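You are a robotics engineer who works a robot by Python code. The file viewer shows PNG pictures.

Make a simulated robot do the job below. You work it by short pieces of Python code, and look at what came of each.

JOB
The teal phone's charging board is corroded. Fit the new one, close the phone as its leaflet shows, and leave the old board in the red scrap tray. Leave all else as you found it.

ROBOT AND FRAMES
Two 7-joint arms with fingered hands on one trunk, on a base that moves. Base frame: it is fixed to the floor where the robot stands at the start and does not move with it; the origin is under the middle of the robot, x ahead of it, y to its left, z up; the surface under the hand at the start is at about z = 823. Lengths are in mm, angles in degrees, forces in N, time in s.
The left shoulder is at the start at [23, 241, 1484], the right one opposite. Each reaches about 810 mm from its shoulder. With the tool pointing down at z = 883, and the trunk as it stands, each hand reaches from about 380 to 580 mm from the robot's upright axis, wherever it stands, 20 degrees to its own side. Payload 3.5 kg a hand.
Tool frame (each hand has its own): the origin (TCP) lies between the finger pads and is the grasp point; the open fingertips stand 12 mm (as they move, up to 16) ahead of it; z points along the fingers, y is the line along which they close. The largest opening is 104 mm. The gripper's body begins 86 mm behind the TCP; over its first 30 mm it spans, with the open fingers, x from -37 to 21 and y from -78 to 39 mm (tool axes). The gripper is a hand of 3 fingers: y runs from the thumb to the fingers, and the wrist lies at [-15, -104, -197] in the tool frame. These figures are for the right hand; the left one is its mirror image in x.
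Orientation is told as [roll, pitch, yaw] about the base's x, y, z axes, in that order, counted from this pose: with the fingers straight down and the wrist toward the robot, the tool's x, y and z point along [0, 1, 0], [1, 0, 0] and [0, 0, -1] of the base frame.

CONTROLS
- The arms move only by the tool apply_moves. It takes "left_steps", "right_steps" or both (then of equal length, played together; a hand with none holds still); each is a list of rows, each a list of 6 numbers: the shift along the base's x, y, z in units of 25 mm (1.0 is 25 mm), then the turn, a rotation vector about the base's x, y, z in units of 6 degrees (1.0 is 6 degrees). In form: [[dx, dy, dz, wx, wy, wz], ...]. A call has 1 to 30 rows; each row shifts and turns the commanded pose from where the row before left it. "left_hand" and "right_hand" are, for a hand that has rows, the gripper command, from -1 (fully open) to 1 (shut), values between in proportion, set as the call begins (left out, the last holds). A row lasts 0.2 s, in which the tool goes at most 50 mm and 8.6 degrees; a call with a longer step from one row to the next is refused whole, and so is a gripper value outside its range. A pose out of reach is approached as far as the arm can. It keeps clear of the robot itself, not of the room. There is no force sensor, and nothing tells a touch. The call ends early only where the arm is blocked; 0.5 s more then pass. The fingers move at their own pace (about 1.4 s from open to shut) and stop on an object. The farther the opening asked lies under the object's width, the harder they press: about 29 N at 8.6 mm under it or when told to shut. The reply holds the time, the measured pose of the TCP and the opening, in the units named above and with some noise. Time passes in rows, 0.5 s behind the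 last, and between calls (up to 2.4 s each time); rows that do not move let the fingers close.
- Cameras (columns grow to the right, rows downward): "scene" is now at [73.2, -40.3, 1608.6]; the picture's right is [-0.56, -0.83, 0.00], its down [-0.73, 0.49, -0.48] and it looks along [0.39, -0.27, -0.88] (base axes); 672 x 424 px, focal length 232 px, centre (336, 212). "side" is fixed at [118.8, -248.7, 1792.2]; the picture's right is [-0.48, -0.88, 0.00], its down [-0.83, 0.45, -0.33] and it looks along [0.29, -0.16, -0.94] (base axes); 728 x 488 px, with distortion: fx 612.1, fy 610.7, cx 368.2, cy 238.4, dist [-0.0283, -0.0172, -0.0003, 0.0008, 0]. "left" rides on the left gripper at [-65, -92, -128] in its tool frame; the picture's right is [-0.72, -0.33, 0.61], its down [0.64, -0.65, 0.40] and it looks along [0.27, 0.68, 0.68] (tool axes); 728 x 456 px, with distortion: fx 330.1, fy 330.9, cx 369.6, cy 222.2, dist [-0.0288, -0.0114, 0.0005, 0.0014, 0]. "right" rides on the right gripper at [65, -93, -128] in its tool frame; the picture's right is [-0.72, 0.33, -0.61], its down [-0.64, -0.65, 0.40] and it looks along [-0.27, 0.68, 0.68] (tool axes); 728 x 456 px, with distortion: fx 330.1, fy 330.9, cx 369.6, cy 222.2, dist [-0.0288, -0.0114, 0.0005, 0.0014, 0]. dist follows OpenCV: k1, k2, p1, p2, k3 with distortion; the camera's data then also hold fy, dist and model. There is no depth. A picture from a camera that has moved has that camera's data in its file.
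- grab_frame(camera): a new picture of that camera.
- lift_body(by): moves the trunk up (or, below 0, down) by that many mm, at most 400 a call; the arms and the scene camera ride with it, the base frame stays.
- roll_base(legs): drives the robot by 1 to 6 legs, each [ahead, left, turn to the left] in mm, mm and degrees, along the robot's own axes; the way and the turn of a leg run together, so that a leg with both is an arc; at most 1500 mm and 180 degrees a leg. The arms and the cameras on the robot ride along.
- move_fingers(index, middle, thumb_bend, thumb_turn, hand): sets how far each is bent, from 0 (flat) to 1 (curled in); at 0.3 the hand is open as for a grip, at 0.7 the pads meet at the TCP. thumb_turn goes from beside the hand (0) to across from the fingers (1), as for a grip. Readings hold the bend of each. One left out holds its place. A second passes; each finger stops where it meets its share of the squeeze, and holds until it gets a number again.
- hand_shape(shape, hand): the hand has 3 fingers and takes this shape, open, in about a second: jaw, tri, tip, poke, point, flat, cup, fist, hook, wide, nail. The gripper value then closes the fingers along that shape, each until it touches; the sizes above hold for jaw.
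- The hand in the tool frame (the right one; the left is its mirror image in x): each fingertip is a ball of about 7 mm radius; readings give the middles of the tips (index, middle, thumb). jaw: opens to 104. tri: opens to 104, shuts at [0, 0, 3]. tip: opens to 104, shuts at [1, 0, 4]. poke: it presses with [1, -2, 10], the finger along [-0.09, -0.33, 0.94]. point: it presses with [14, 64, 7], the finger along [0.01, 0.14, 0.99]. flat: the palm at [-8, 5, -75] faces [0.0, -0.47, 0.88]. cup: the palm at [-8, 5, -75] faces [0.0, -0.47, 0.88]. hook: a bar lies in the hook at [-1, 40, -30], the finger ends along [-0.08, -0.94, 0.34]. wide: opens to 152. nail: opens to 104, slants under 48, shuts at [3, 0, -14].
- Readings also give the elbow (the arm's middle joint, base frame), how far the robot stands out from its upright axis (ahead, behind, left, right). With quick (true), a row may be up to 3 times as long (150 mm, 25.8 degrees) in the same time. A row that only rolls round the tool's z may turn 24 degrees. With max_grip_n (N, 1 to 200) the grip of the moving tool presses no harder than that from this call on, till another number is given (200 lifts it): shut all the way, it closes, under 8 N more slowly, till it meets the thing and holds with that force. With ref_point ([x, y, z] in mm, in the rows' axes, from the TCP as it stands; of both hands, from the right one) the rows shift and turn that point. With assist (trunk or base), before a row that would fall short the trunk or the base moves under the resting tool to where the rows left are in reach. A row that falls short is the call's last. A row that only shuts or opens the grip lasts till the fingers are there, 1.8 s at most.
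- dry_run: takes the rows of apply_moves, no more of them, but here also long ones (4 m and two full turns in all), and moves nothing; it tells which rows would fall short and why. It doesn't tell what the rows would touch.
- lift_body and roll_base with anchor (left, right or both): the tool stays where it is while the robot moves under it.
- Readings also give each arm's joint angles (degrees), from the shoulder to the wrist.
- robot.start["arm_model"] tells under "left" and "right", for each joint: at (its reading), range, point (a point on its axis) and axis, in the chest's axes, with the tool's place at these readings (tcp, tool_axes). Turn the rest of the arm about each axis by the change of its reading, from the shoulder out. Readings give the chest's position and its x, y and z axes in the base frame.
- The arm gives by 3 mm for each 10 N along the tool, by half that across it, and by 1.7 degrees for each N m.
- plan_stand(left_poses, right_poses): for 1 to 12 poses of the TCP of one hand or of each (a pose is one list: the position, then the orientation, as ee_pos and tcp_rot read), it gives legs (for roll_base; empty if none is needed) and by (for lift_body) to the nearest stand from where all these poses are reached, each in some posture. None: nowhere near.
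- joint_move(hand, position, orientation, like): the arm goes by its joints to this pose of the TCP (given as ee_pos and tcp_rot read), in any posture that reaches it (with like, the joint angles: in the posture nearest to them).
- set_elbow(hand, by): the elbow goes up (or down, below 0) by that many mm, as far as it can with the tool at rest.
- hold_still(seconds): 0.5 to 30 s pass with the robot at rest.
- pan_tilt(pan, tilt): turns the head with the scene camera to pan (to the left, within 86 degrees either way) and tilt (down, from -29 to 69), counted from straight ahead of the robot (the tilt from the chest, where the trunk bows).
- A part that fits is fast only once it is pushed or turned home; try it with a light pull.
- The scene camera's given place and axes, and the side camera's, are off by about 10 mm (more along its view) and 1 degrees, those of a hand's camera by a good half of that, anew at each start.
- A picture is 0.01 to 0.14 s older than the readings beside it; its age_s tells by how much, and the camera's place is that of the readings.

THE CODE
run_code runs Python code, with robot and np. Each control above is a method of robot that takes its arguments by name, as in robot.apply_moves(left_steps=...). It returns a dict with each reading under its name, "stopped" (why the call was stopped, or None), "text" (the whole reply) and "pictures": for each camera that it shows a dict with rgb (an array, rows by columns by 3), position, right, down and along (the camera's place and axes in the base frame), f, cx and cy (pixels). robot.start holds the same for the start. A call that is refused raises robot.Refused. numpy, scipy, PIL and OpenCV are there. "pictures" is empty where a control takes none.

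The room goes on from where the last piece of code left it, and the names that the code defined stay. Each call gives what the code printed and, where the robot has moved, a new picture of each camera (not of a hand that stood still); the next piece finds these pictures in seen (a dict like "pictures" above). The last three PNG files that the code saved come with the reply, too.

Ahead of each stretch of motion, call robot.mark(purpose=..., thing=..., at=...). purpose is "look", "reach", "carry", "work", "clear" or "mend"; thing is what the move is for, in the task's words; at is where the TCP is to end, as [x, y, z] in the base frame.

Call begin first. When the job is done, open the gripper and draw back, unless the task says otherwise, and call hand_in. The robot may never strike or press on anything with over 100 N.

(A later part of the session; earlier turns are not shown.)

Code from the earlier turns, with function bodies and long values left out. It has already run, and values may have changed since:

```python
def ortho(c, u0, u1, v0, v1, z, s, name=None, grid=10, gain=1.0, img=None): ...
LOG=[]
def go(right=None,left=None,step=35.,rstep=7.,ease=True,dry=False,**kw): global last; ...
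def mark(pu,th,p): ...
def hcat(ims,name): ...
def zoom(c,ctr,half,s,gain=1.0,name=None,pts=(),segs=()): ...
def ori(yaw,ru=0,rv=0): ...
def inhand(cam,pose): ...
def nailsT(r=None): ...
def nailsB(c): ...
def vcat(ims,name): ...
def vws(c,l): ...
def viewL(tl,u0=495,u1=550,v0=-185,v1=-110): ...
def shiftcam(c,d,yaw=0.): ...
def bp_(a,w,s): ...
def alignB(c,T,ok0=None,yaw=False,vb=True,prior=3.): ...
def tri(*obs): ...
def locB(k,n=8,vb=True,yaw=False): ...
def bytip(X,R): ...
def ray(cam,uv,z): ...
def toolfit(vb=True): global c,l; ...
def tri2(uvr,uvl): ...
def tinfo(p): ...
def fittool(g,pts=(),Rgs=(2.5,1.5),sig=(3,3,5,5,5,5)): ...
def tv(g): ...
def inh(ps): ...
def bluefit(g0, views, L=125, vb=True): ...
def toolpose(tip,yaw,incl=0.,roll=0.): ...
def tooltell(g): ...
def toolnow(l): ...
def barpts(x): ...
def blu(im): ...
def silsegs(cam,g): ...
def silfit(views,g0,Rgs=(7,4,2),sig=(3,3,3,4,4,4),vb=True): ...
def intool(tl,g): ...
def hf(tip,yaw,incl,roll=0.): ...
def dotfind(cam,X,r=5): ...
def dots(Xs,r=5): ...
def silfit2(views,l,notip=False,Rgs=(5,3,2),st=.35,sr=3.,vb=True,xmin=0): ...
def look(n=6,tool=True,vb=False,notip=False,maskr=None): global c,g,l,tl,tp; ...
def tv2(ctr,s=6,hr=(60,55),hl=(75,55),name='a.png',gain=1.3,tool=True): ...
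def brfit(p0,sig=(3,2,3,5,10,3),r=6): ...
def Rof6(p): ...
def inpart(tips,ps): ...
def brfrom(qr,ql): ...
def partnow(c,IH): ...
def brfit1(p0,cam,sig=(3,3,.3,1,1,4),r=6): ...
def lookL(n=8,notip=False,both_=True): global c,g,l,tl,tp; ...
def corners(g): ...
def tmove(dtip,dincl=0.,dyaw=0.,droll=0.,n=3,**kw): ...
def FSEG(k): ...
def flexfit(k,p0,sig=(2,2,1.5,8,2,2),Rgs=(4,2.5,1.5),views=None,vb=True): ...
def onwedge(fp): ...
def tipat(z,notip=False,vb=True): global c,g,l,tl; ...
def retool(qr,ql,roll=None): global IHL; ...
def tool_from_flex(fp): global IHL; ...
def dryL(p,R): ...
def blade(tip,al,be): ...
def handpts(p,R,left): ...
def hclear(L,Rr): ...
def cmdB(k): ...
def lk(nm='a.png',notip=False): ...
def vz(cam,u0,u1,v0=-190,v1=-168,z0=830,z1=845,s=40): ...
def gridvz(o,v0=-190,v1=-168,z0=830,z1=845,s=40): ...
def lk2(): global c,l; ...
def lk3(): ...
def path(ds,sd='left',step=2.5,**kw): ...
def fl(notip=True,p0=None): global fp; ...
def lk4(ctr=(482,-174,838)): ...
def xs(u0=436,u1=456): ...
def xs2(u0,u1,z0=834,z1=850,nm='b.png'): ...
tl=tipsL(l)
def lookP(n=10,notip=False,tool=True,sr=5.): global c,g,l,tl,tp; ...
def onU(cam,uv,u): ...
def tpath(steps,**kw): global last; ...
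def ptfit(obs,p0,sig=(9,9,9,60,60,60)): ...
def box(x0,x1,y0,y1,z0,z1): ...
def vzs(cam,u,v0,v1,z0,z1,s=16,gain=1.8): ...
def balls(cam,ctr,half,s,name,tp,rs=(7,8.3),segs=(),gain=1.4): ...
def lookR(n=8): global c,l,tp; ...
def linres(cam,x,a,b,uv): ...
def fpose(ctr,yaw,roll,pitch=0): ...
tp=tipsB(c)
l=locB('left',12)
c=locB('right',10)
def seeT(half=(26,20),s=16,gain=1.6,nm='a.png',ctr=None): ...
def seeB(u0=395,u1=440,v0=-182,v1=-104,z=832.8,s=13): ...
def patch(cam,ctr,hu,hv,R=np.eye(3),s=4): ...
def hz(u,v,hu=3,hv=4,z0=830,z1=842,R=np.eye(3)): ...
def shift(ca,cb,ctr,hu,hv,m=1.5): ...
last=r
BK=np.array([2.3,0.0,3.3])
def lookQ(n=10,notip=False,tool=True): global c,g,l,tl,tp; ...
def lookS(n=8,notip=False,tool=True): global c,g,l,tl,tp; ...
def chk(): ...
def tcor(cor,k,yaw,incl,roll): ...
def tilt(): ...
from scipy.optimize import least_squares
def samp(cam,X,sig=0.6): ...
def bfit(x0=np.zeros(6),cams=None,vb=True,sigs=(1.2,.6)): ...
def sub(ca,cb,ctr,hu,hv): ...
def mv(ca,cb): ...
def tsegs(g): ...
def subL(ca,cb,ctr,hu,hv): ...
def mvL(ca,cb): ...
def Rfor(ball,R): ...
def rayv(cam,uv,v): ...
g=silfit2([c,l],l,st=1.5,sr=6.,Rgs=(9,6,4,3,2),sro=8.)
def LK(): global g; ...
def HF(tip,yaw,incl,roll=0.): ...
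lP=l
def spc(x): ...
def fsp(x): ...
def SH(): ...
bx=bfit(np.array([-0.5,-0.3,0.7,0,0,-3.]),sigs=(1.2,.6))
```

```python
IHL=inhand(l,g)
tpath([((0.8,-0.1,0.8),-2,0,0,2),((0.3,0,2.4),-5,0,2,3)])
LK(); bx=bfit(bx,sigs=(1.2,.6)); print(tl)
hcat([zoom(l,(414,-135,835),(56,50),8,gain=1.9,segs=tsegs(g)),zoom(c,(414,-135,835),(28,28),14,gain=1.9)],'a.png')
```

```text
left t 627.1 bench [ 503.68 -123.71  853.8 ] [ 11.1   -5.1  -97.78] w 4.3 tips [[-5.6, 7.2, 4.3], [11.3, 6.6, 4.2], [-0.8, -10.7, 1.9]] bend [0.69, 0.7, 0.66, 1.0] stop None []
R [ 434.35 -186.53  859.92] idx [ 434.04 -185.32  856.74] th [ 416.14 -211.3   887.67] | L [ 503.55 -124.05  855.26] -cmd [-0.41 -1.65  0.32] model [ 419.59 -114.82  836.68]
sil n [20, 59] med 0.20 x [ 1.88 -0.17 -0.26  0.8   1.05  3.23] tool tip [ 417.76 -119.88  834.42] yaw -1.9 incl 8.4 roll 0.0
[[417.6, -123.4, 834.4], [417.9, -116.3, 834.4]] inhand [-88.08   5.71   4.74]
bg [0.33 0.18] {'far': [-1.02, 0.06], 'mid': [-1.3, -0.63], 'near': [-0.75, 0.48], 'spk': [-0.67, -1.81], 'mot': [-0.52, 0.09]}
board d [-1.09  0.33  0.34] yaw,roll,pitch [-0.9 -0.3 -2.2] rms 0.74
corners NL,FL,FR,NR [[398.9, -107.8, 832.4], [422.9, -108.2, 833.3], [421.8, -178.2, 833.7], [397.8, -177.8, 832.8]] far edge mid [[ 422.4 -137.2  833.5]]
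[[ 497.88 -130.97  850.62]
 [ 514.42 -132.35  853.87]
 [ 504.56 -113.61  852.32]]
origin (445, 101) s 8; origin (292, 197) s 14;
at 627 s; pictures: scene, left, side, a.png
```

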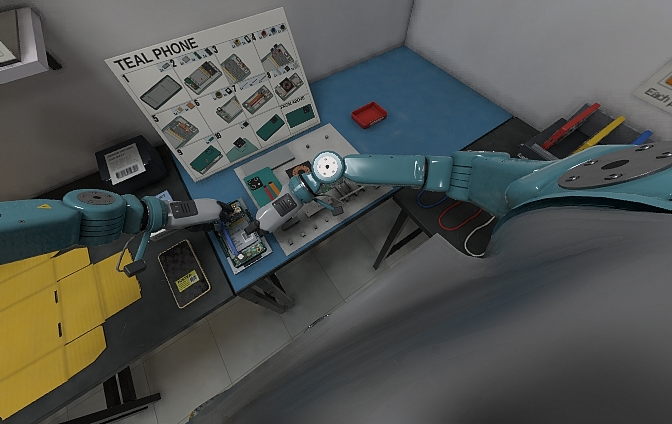

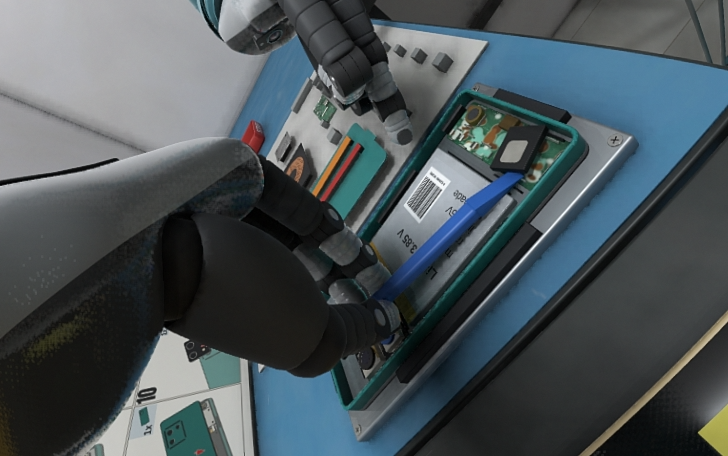

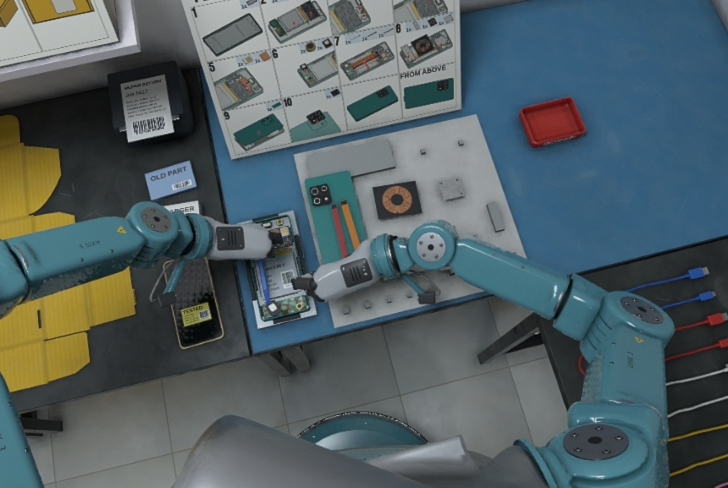

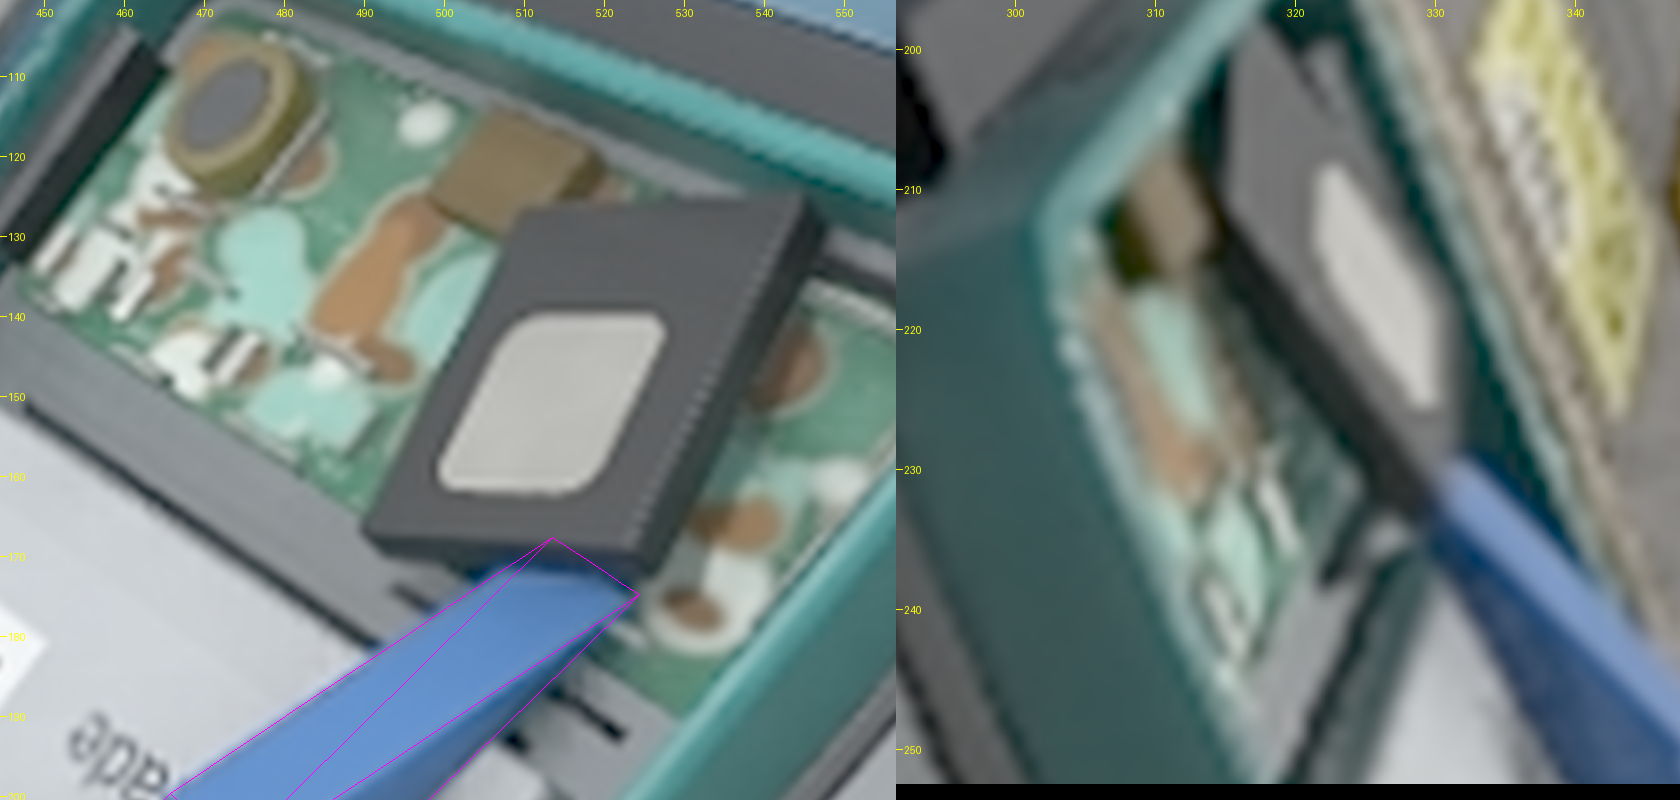

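```python
for r in LOG[-8:]: print(r['time_s'],r['left_joint angles'],r['left_elbow'],r['chest position'])
vcat([ortho(l,392,432,-182,-102,832.7,18,grid=5,gain=2.0),ortho(lP,392,432,-182,-102,832.7,18,grid=5,gain=2.0)],'b.png')
obs=[(l,[(445+522/8-.5,101+212/8-.5),(445+808/8-.5,101+192/8-.5),(445+635/8-.5,101+553/8-.5),(445+362/8-.5,101+530/8-.5)],[0,1,2,3]),(c,[(292+(1225-896)/14-.5,197+205/14-.5),(292+(1445-896)/14-.5,197+490/14-.5)],[0,3])]
r=least_squares(lambda x:fsp(np.r_[x,8.8,10.9]),[411,-127,837.5,-75,0,0]); SPK=np.r_[r.x,8.8,10.9]; print(r.x.round(2),r.fun.round(1)); print(spc(SPK).round(1))
def spseg(x,th=3.0):
    X=spc(x); n=np.cross(X[0]-X[1],X[2]-X[1]); n=n/np.linalg.norm(n)*np.sign(n[2]); Xb=X-n*th
    return [(X[i],X[(i+1)%4]) for i in range(4)]+[(Xb[i],Xb[(i+1)%4]) for i in range(4)]+[(X[i],Xb[i]) for i in range(4)]
hcat([zoom(l,(411,-126,836),(36,36),11,gain=2.2,segs=spseg(SPK)),zoom(c,(411,-126,835),(22,24),17,gain=2.6,segs=spseg(SPK))],'a.png')
```

```text
619.2 [106.4, 28.1, -136.1, 108.8, -3.8, -10.6, 53.5] [391.4, 101.2, 1247.0] [18.4, -178.3, 1222.1]
620.3 [105.1, 27.5, -135.7, 108.5, -4.0, -11.4, 53.3] [394.9, 98.2, 1241.3] [18.4, -178.3, 1222.1]
621.0 [105.2, 27.7, -135.8, 108.9, -4.1, -11.6, 53.2] [396.1, 97.8, 1242.3] [18.5, -178.3, 1222.1]
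622.3 [105.8, 25.9, -136.8, 105.1, -1.1, -6.1, 55.0] [396.3, 92.0, 1243.2] [18.7, -178.4, 1222.1]
623.6 [105.6, 26.1, -136.7, 105.3, -1.5, -6.3, 54.7] [395.6, 90.9, 1243.8] [18.7, -178.4, 1222.1]
624.6 [106.1, 24.2, -137.7, 102.3, 0.7, -2.2, 56.4] [397.7, 82.1, 1248.4] [18.7, -178.7, 1222.1]
625.8 [106.6, 20.6, -140.0, 95.9, 4.0, 6.4, 59.6] [400.3, 63.3, 1247.4] [18.7, -178.5, 1222.1]
627.1 [104.9, 18.1, -141.0, 87.7, 6.5, 17.5, 62.7] [400.7, 51.9, 1238.7] [18.3, -178.4, 1222.1]
[ 409.83 -126.45  837.9   -67.76    7.3     0.98] [ 0.1 -0.4  0.5 -0.1  0.3 -0.5 -0.4  0.4 -0.2 -0.3  0.6  1.8]
[[ 403.1 -138.7  836.4]
 [ 396.5 -122.4  836.7]
 [ 416.5 -114.2  839.4]
 [ 423.2 -130.5  839.1]]
origin (482, 115) s 11; origin (298, 194) s 17;
at 627 s; pictures: b.png, a.png
```

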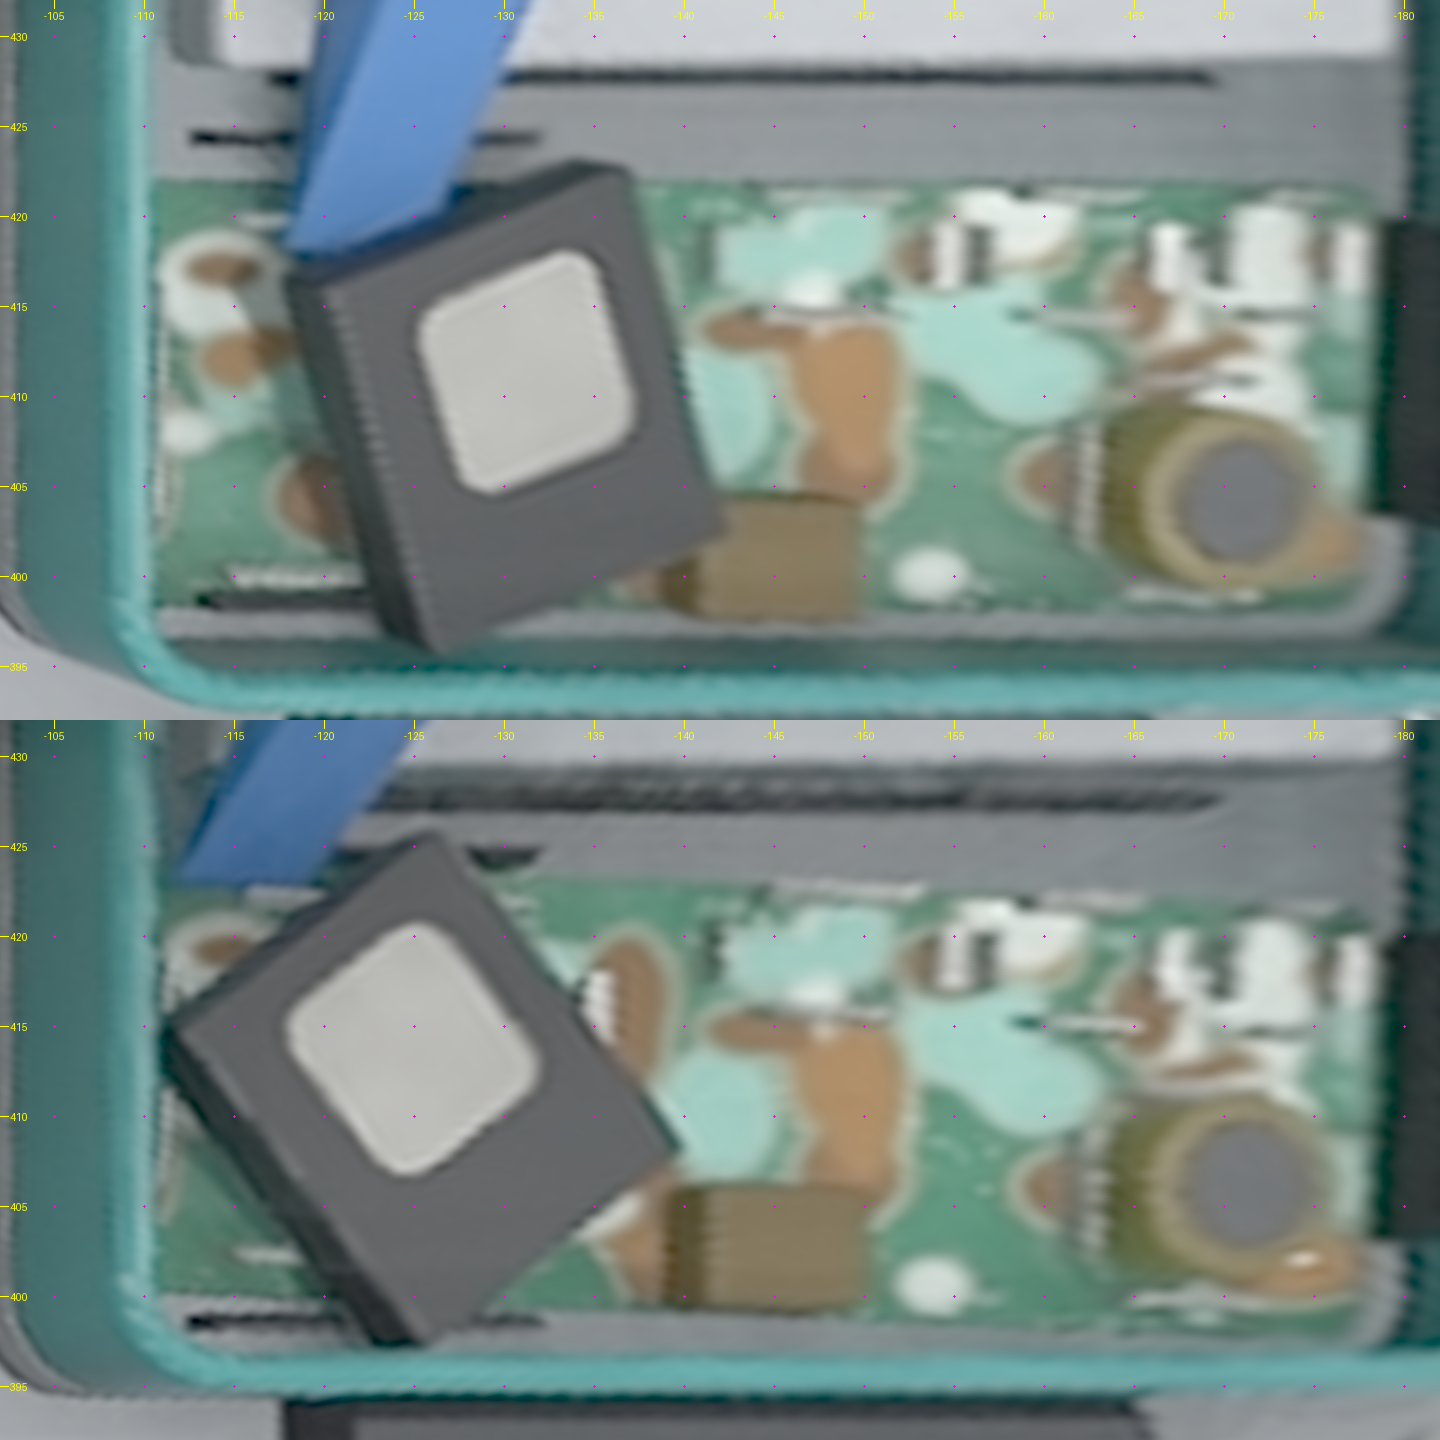

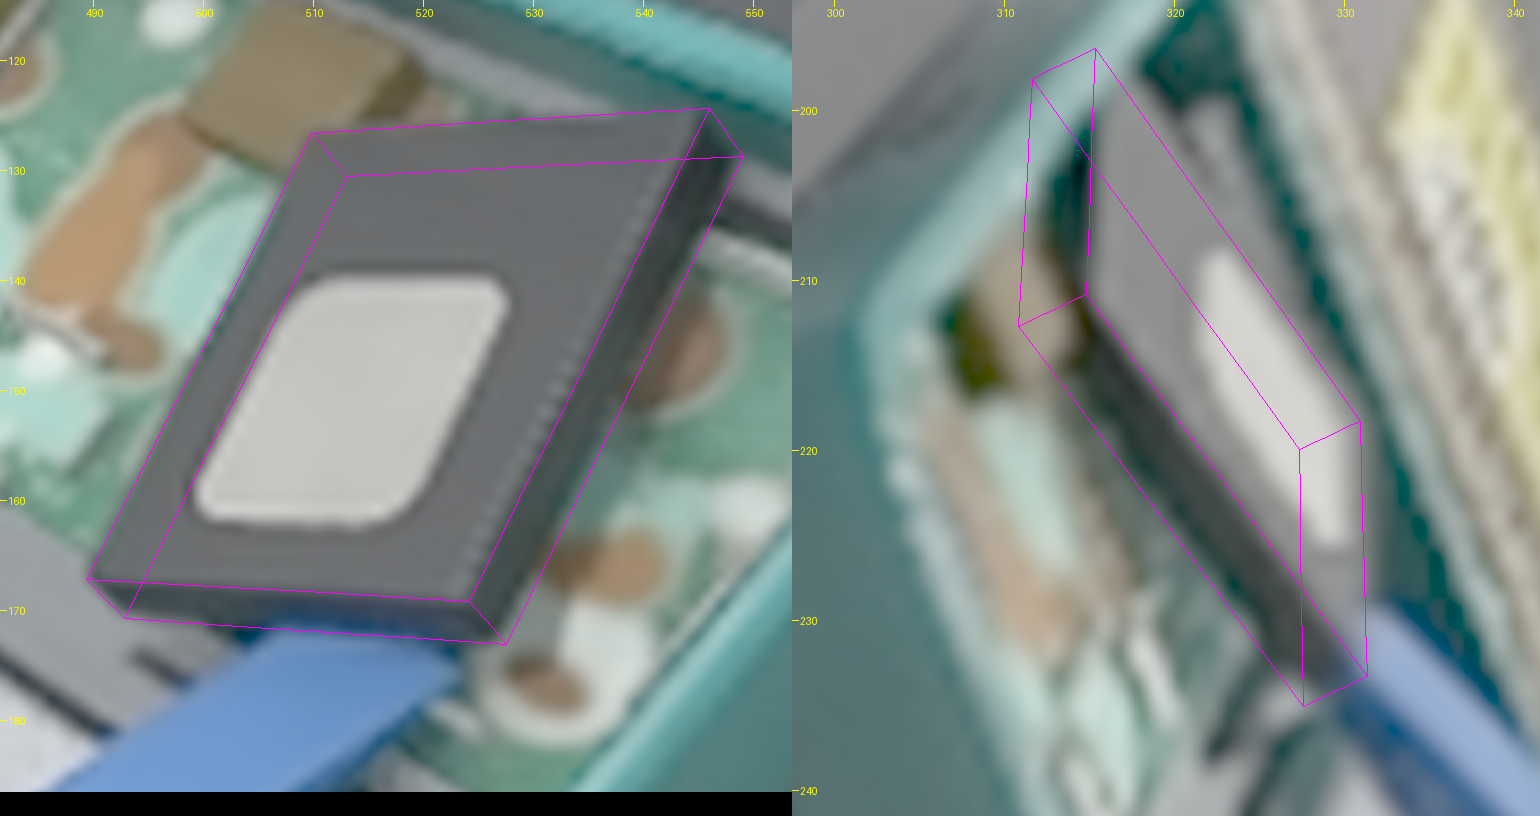

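```python
IHL=inhand(l,g); print(l['tcp']-cmdB('left')[0], c['tcp']-cmdB('right')[0], tp[0]-(cmdB('right')[0]+cmdB('right')[1]@np.array(BK)))
p,R=cmdB('left'); Lw=[(p+[-2.5,-1,-0.3],R),(p+[-5.5,-2,-0.6],R)]
RP=ori(100,28,-18)
Rw=[Rfor((420,-150,858),RP),Rfor((409.5,-126,852),RP)]
print([hclear(a,b)[0] for a,b in zip(Lw,Rw)], Rw[-1][0]+RP@[65,-93,-128])
mark('work','speaker',Rw[-1][0])
go(left=Lw,right=Rw,step=15)
LK(); print(tp[0])
hcat([balls(l,(411,-126,838),(50,50),8,None,[tp[0]]*3,rs=(7,7),gain=1.9,segs=tsegs(g)),balls(c,(411,-126,838),(36,36),11,None,[tp[0]]*3,rs=(7,7),gain=1.9)],'a.png')
```

```text
[-0.41 -1.65  0.32] [ 1.42  2.02 -1.67] [ 2.04  1.68 -1.26]
[np.float64(37.0), np.float64(39.0)] [ 334.77 -273.79  900.92]
right t 628.7 bench [ 412.17 -126.19  854.9 ] [-23.9  -23.8  105.02] w 0.2 tips [[1.6, -0.3, 3.0], [-9.5, -3.3, -47.6], [5.9, -2.8, -40.9]] bend [0.71, 0.93, 1.0, 1.0] stop None []
left t 628.7 bench [ 498.93 -124.14  854.5 ] [ 11.2   -5.1  -97.78] w 3.3 tips [[-5.6, 7.2, 4.3], [11.1, 6.9, 4.5], [-1.0, -12.0, 2.9]] bend [0.69, 0.7, 0.67, 1.0] stop None []
R [ 411.04 -125.98  855.41] idx [ 410.53 -124.99  852.19] th [ 394.1  -147.77  886.29] | L [ 499.03 -124.17  854.76] -cmd [0.56 0.22 0.42] model [ 413.27 -120.1   833.74]
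sil n [31, 57] med 0.19 x [-0.58  0.3  -0.38 -1.15 -0.49 -2.24] tool tip [ 413.93 -116.64  834.3 ] yaw -4.1 incl 8.0 roll -1.4
[[413.7, -120.2, 834.2], [414.2, -113.1, 834.4]] inhand [-87.73   2.25   3.92]
bg [0.42 7.36] {'far': [1.36, -1.98], 'mid': [-4.08, -12.94], 'near': [1.15, 4.05], 'spk': [7.53, 6.72], 'mot': [-3.1, -2.07]}
[ 410.53 -124.99  852.19]
origin (458, 107) s 8; origin (298, 247) s 11;
at 629 s; pictures: scene, right, left, side, a.png
```

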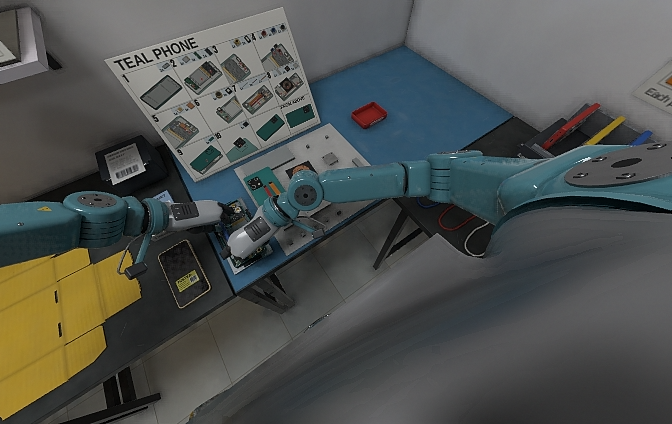

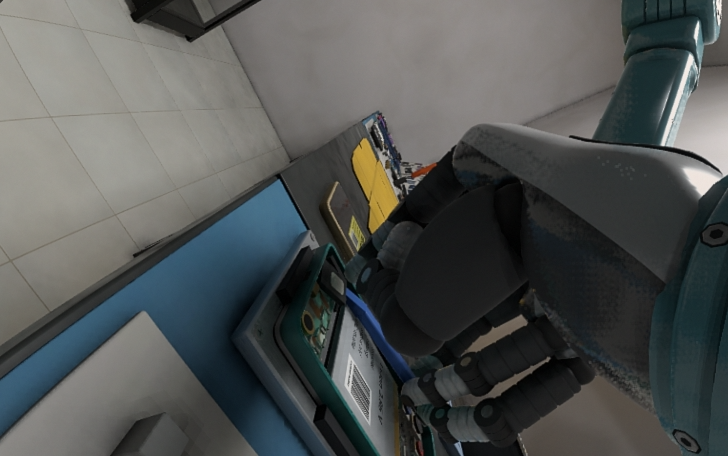

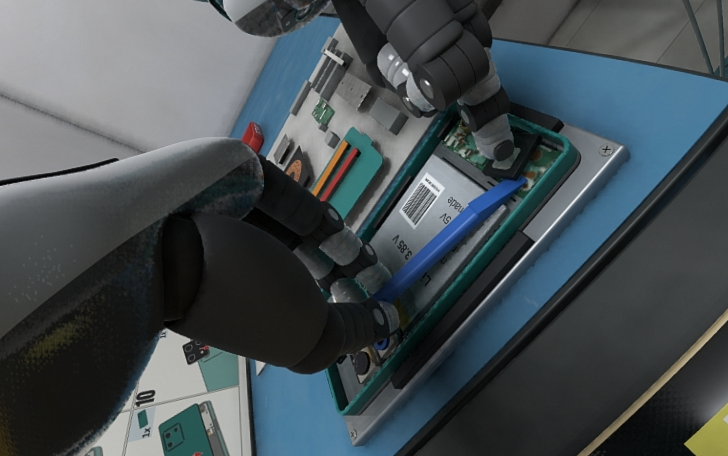

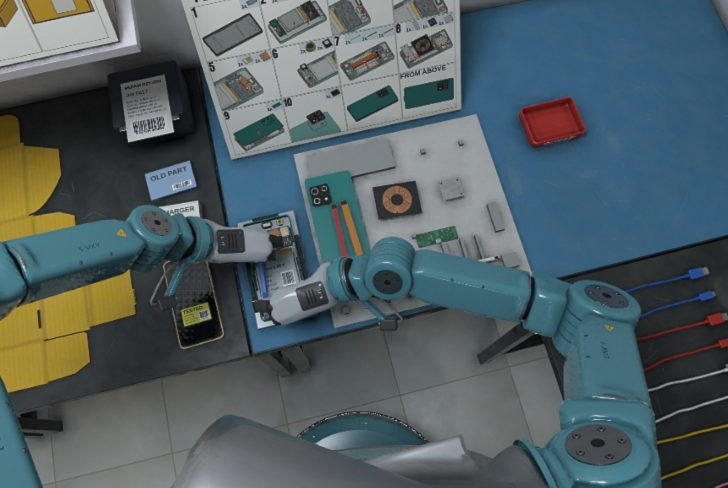

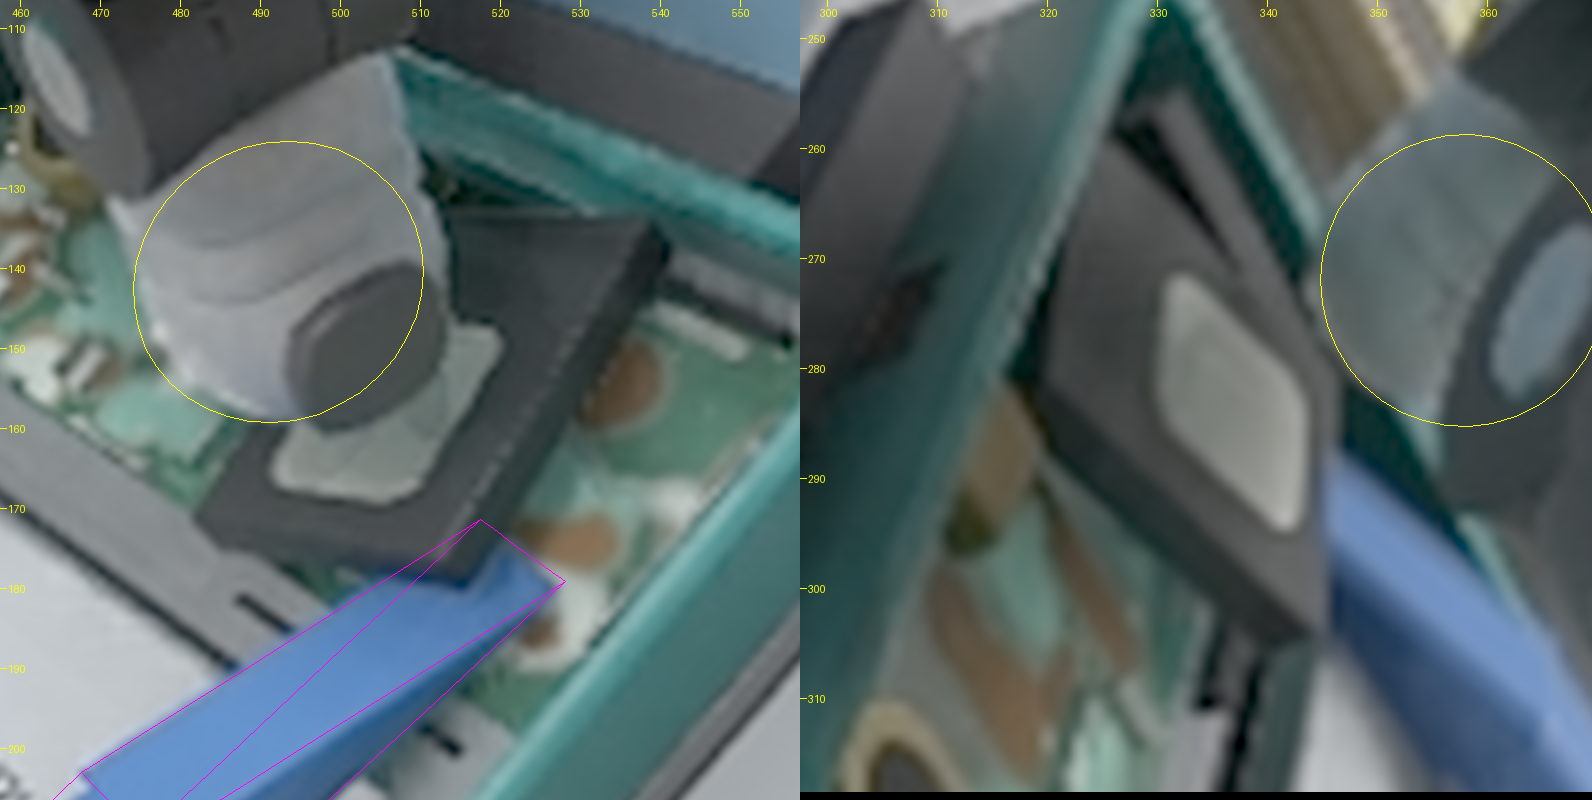

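```python
obs=[(l,[(538.8,133.4),(512.1,175.6),(481.9,170.9)],[1,2,3]),(c,[(319.3,281.0),(346.6,281.5),(345.7,304.2)],[0,2,3])]
r=least_squares(lambda x:fsp(np.r_[x,8.8,10.9]),SPK[:6]); SPK=np.r_[r.x,8.8,10.9]; print(r.x.round(2),r.fun.round(1)); print(spc(SPK).round(1))
hcat([zoom(l,(411,-126,836),(40,40),10,gain=2.2,segs=spseg(SPK)),zoom(c,(411,-126,837),(28,32),12,gain=2.6,segs=spseg(SPK))],'a.png')
```

```text
[ 409.34 -126.84  838.51  -72.97    9.6     3.12] [ 0.5 -0.4 -0.3  0.7 -1.2  0.2 -0.1 -0.  -0.3 -1.3 -0.6  0.3]
[[ 401.6 -138.3  836.2]
 [ 396.5 -121.5  837.2]
 [ 417.1 -115.4  840.8]
 [ 422.2 -132.2  839.8]]
origin (471, 119) s 10; origin (305, 251) s 12;
at 629 s; pictures: a.png
```

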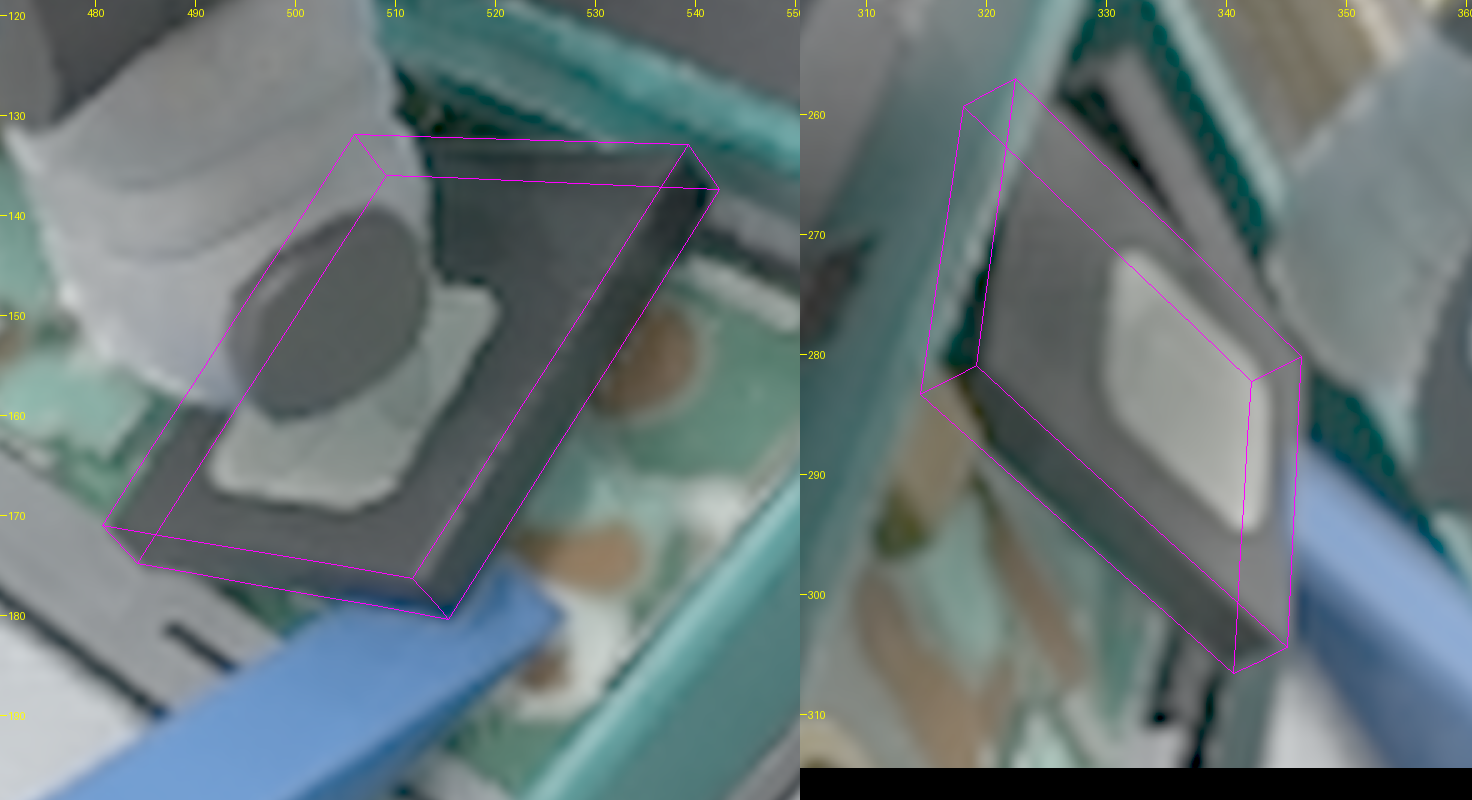

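```python
path([(-1.3,1.5,-5),(0,0,-3.2)],sd='right',step=4)
pL,RL=cmdB('left'); pR,RR=cmdB('right')
go(left=[(pL+[7.5,-0.8,1.0],RL)],right=[(pR+[9.5,0,0],RR)],step=2.5,ease=False)
LK(); print(tp[0],last['right_fingertips'][0])
hcat([zoom(l,(418,-126,838),(50,50),8,gain=1.9,segs=tsegs(g)),zoom(c,(418,-126,838),(36,36),11,gain=1.9)],'a.png')
```

```text
right t 630.0 bench [ 410.   -123.05  846.  ] [-24.   -23.8  105.02] w 0.2 tips [[1.9, 0.2, 2.8], [-9.5, -3.3, -47.6], [5.9, -2.8, -40.9]] bend [0.71, 0.93, 1.0, 1.0] stop None []
right t 631.3 bench [ 418.26 -122.62  847.3 ] [-23.9  -23.9  105.12] w 0.2 tips [[2.4, 0.0, 3.4], [-9.5, -3.3, -47.6], [5.9, -2.8, -40.9]] bend [0.71, 0.93, 1.0, 1.0] stop None []
left t 631.3 bench [ 506.02 -125.89  856.7 ] [ 11.2   -5.   -97.78] w 2.0 tips [[-5.6, 7.2, 4.3], [11.1, 6.9, 4.5], [0.2, -11.0, 3.2]] bend [0.69, 0.7, 0.68, 1.0] stop None []
R [ 417.74 -121.82  847.14] idx [ 416.52 -120.44  843.41] th [ 400.9  -143.65  878.05] | L [ 506.68 -125.6   856.27] -cmd [ 0.71 -0.41  0.94] model [ 420.9  -121.51  835.36]
sil n [16, 55] med 0.15 x [-0.31  0.2  -0.06  0.66  0.4  -2.98] tool tip [ 421.62 -116.83  834.68] yaw -4.9 incl 8.8 roll 0.2
[[421.3, -120.4, 834.7], [421.9, -113.3, 834.7]] inhand [-88.04   0.94   5.02]
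bg [ 2.02 -1.52] {'far': [-3.28, -16.13], 'mid': [-0.35, 5.8], 'near': [-3.33, 4.48], 'spk': [5.87, -1.47], 'mot': [-3.87, -22.67]}
[ 416.52 -120.44  843.41] [2.4, 0.0, 3.4]
origin (463, 109) s 8; origin (312, 246) s 11;
at 631 s; pictures: scene, right, left, side, a.png
```

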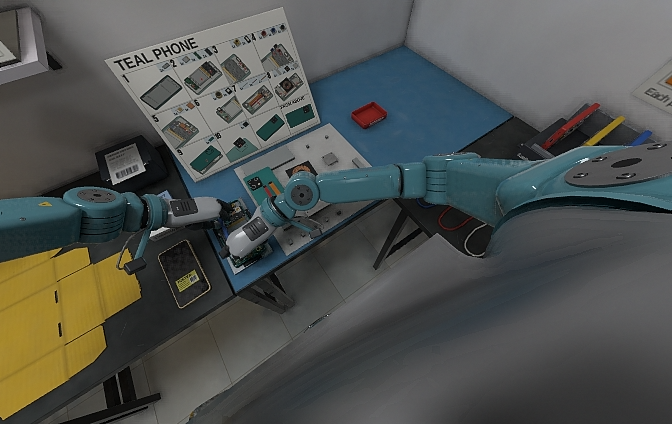

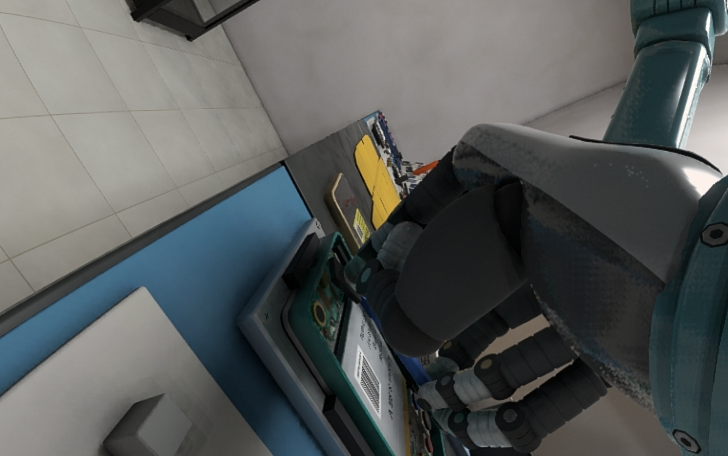

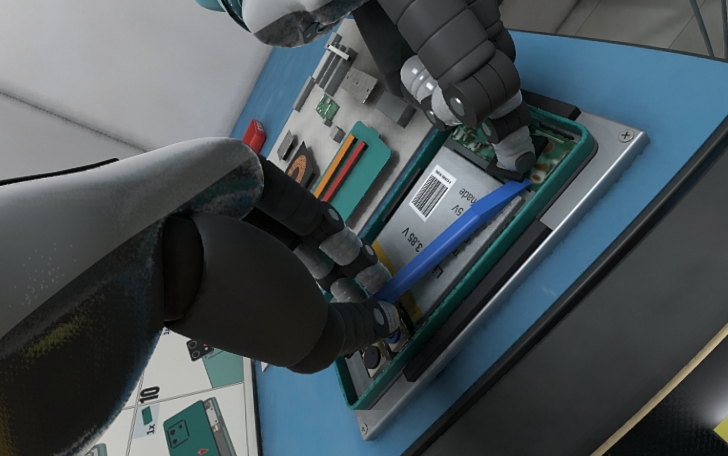

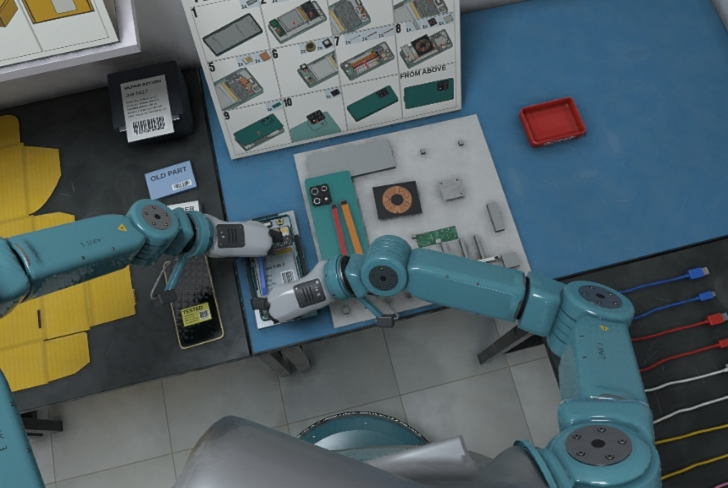

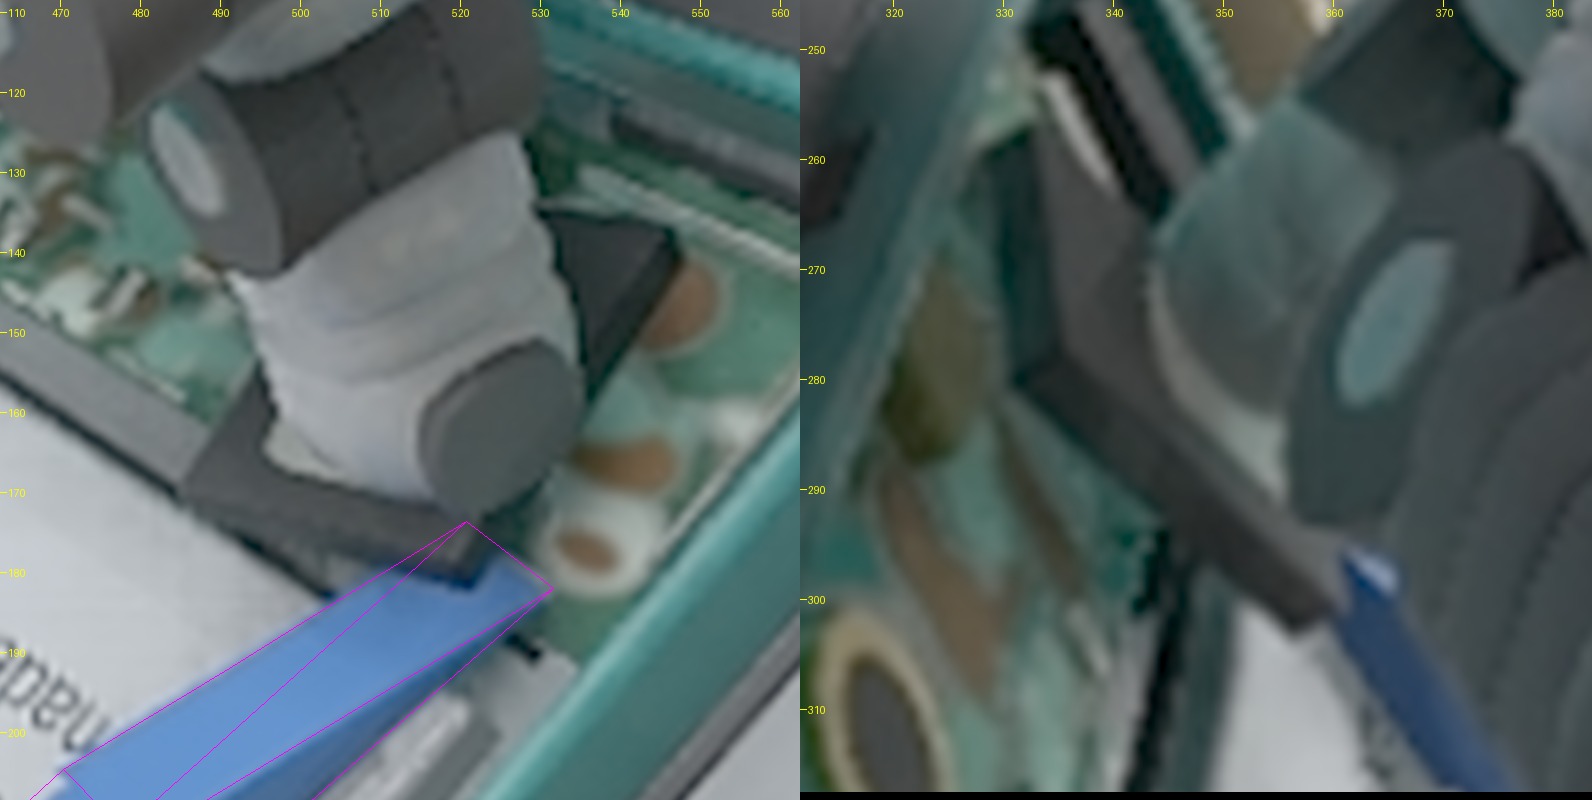

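```python
pL,RL=cmdB('left'); pR,RR=cmdB('right')
go(left=[(pL+[7,-0.5,1.0],RL)],right=[(pR+[7,-0.5,0.5],RR)],step=2.5,ease=False)
pL,RL=cmdB('left'); pR,RR=cmdB('right')
Lw=[(pL+[12,1,2],RL),(pL+[24,8,9],RL),(pL+[28,28,18],RL)]
Rw=[(pR+[5,-1,0.2],RR),(pR+[10,-3,0.3],RR),(pR+[15,-5,0.3],RR)]
print([hclear(a,b)[0] for a,b in zip(Lw,Rw)])
go(left=Lw,right=Rw,step=8,ease=False)
lookS(tool=False); print(tp[0],last['right_fingertips'][0])
hcat([zoom(l,(430,-130,838),(70,60),6,gain=1.9),zoom(c,(432,-130,838),(50,45),8,gain=1.9)],'a.png')
```

```text
right t 632.4 bench [ 426.04 -123.46  846.8 ] [-24.   -23.9  105.02] w 0.2 tips [[2.9, 2.1, 2.9], [-9.5, -3.3, -47.6], [5.9, -2.8, -40.9]] bend [0.71, 0.93, 1.0, 1.0] stop None []
left t 632.4 bench [ 514.54 -126.84  855.7 ] [ 11.2   -5.1  -97.78] w 2.4 tips [[-5.6, 7.2, 4.3], [11.1, 6.9, 4.5], [0.2, -11.0, 3.2]] bend [0.69, 0.7, 0.68, 1.0] stop None []
[np.float64(47.0), np.float64(57.0), np.float64(61.0)]
right t 634.4 bench [ 440.95 -128.62  847.8 ] [-23.9  -23.8  105.22] w 0.2 tips [[2.0, -0.2, 2.8], [-9.5, -3.3, -47.6], [5.9, -2.8, -40.9]] bend [0.72, 0.93, 1.0, 1.0] stop None []
left t 634.4 bench [541.96 -97.14 874.9 ] [ 11.2   -5.1  -97.78] w 2.7 tips [[-5.6, 7.2, 4.3], [12.4, 6.6, 5.0], [0.2, -11.0, 3.2]] bend [0.69, 0.7, 0.67, 1.0] stop None []
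R [ 440.44 -129.07  847.59] idx [ 439.47 -128.12  844.42] th [ 423.51 -150.86  878.47] | L [541.5  -97.78 875.9 ] -cmd [ 0.53 -0.08  1.57] model [455.73 -93.79 854.9 ]
[ 439.47 -128.12  844.42] [2.0, -0.2, 2.8]
origin (451, 56) s 6; origin (290, 220) s 8;
at 634 s; pictures: scene, right, left, side, a.png
```

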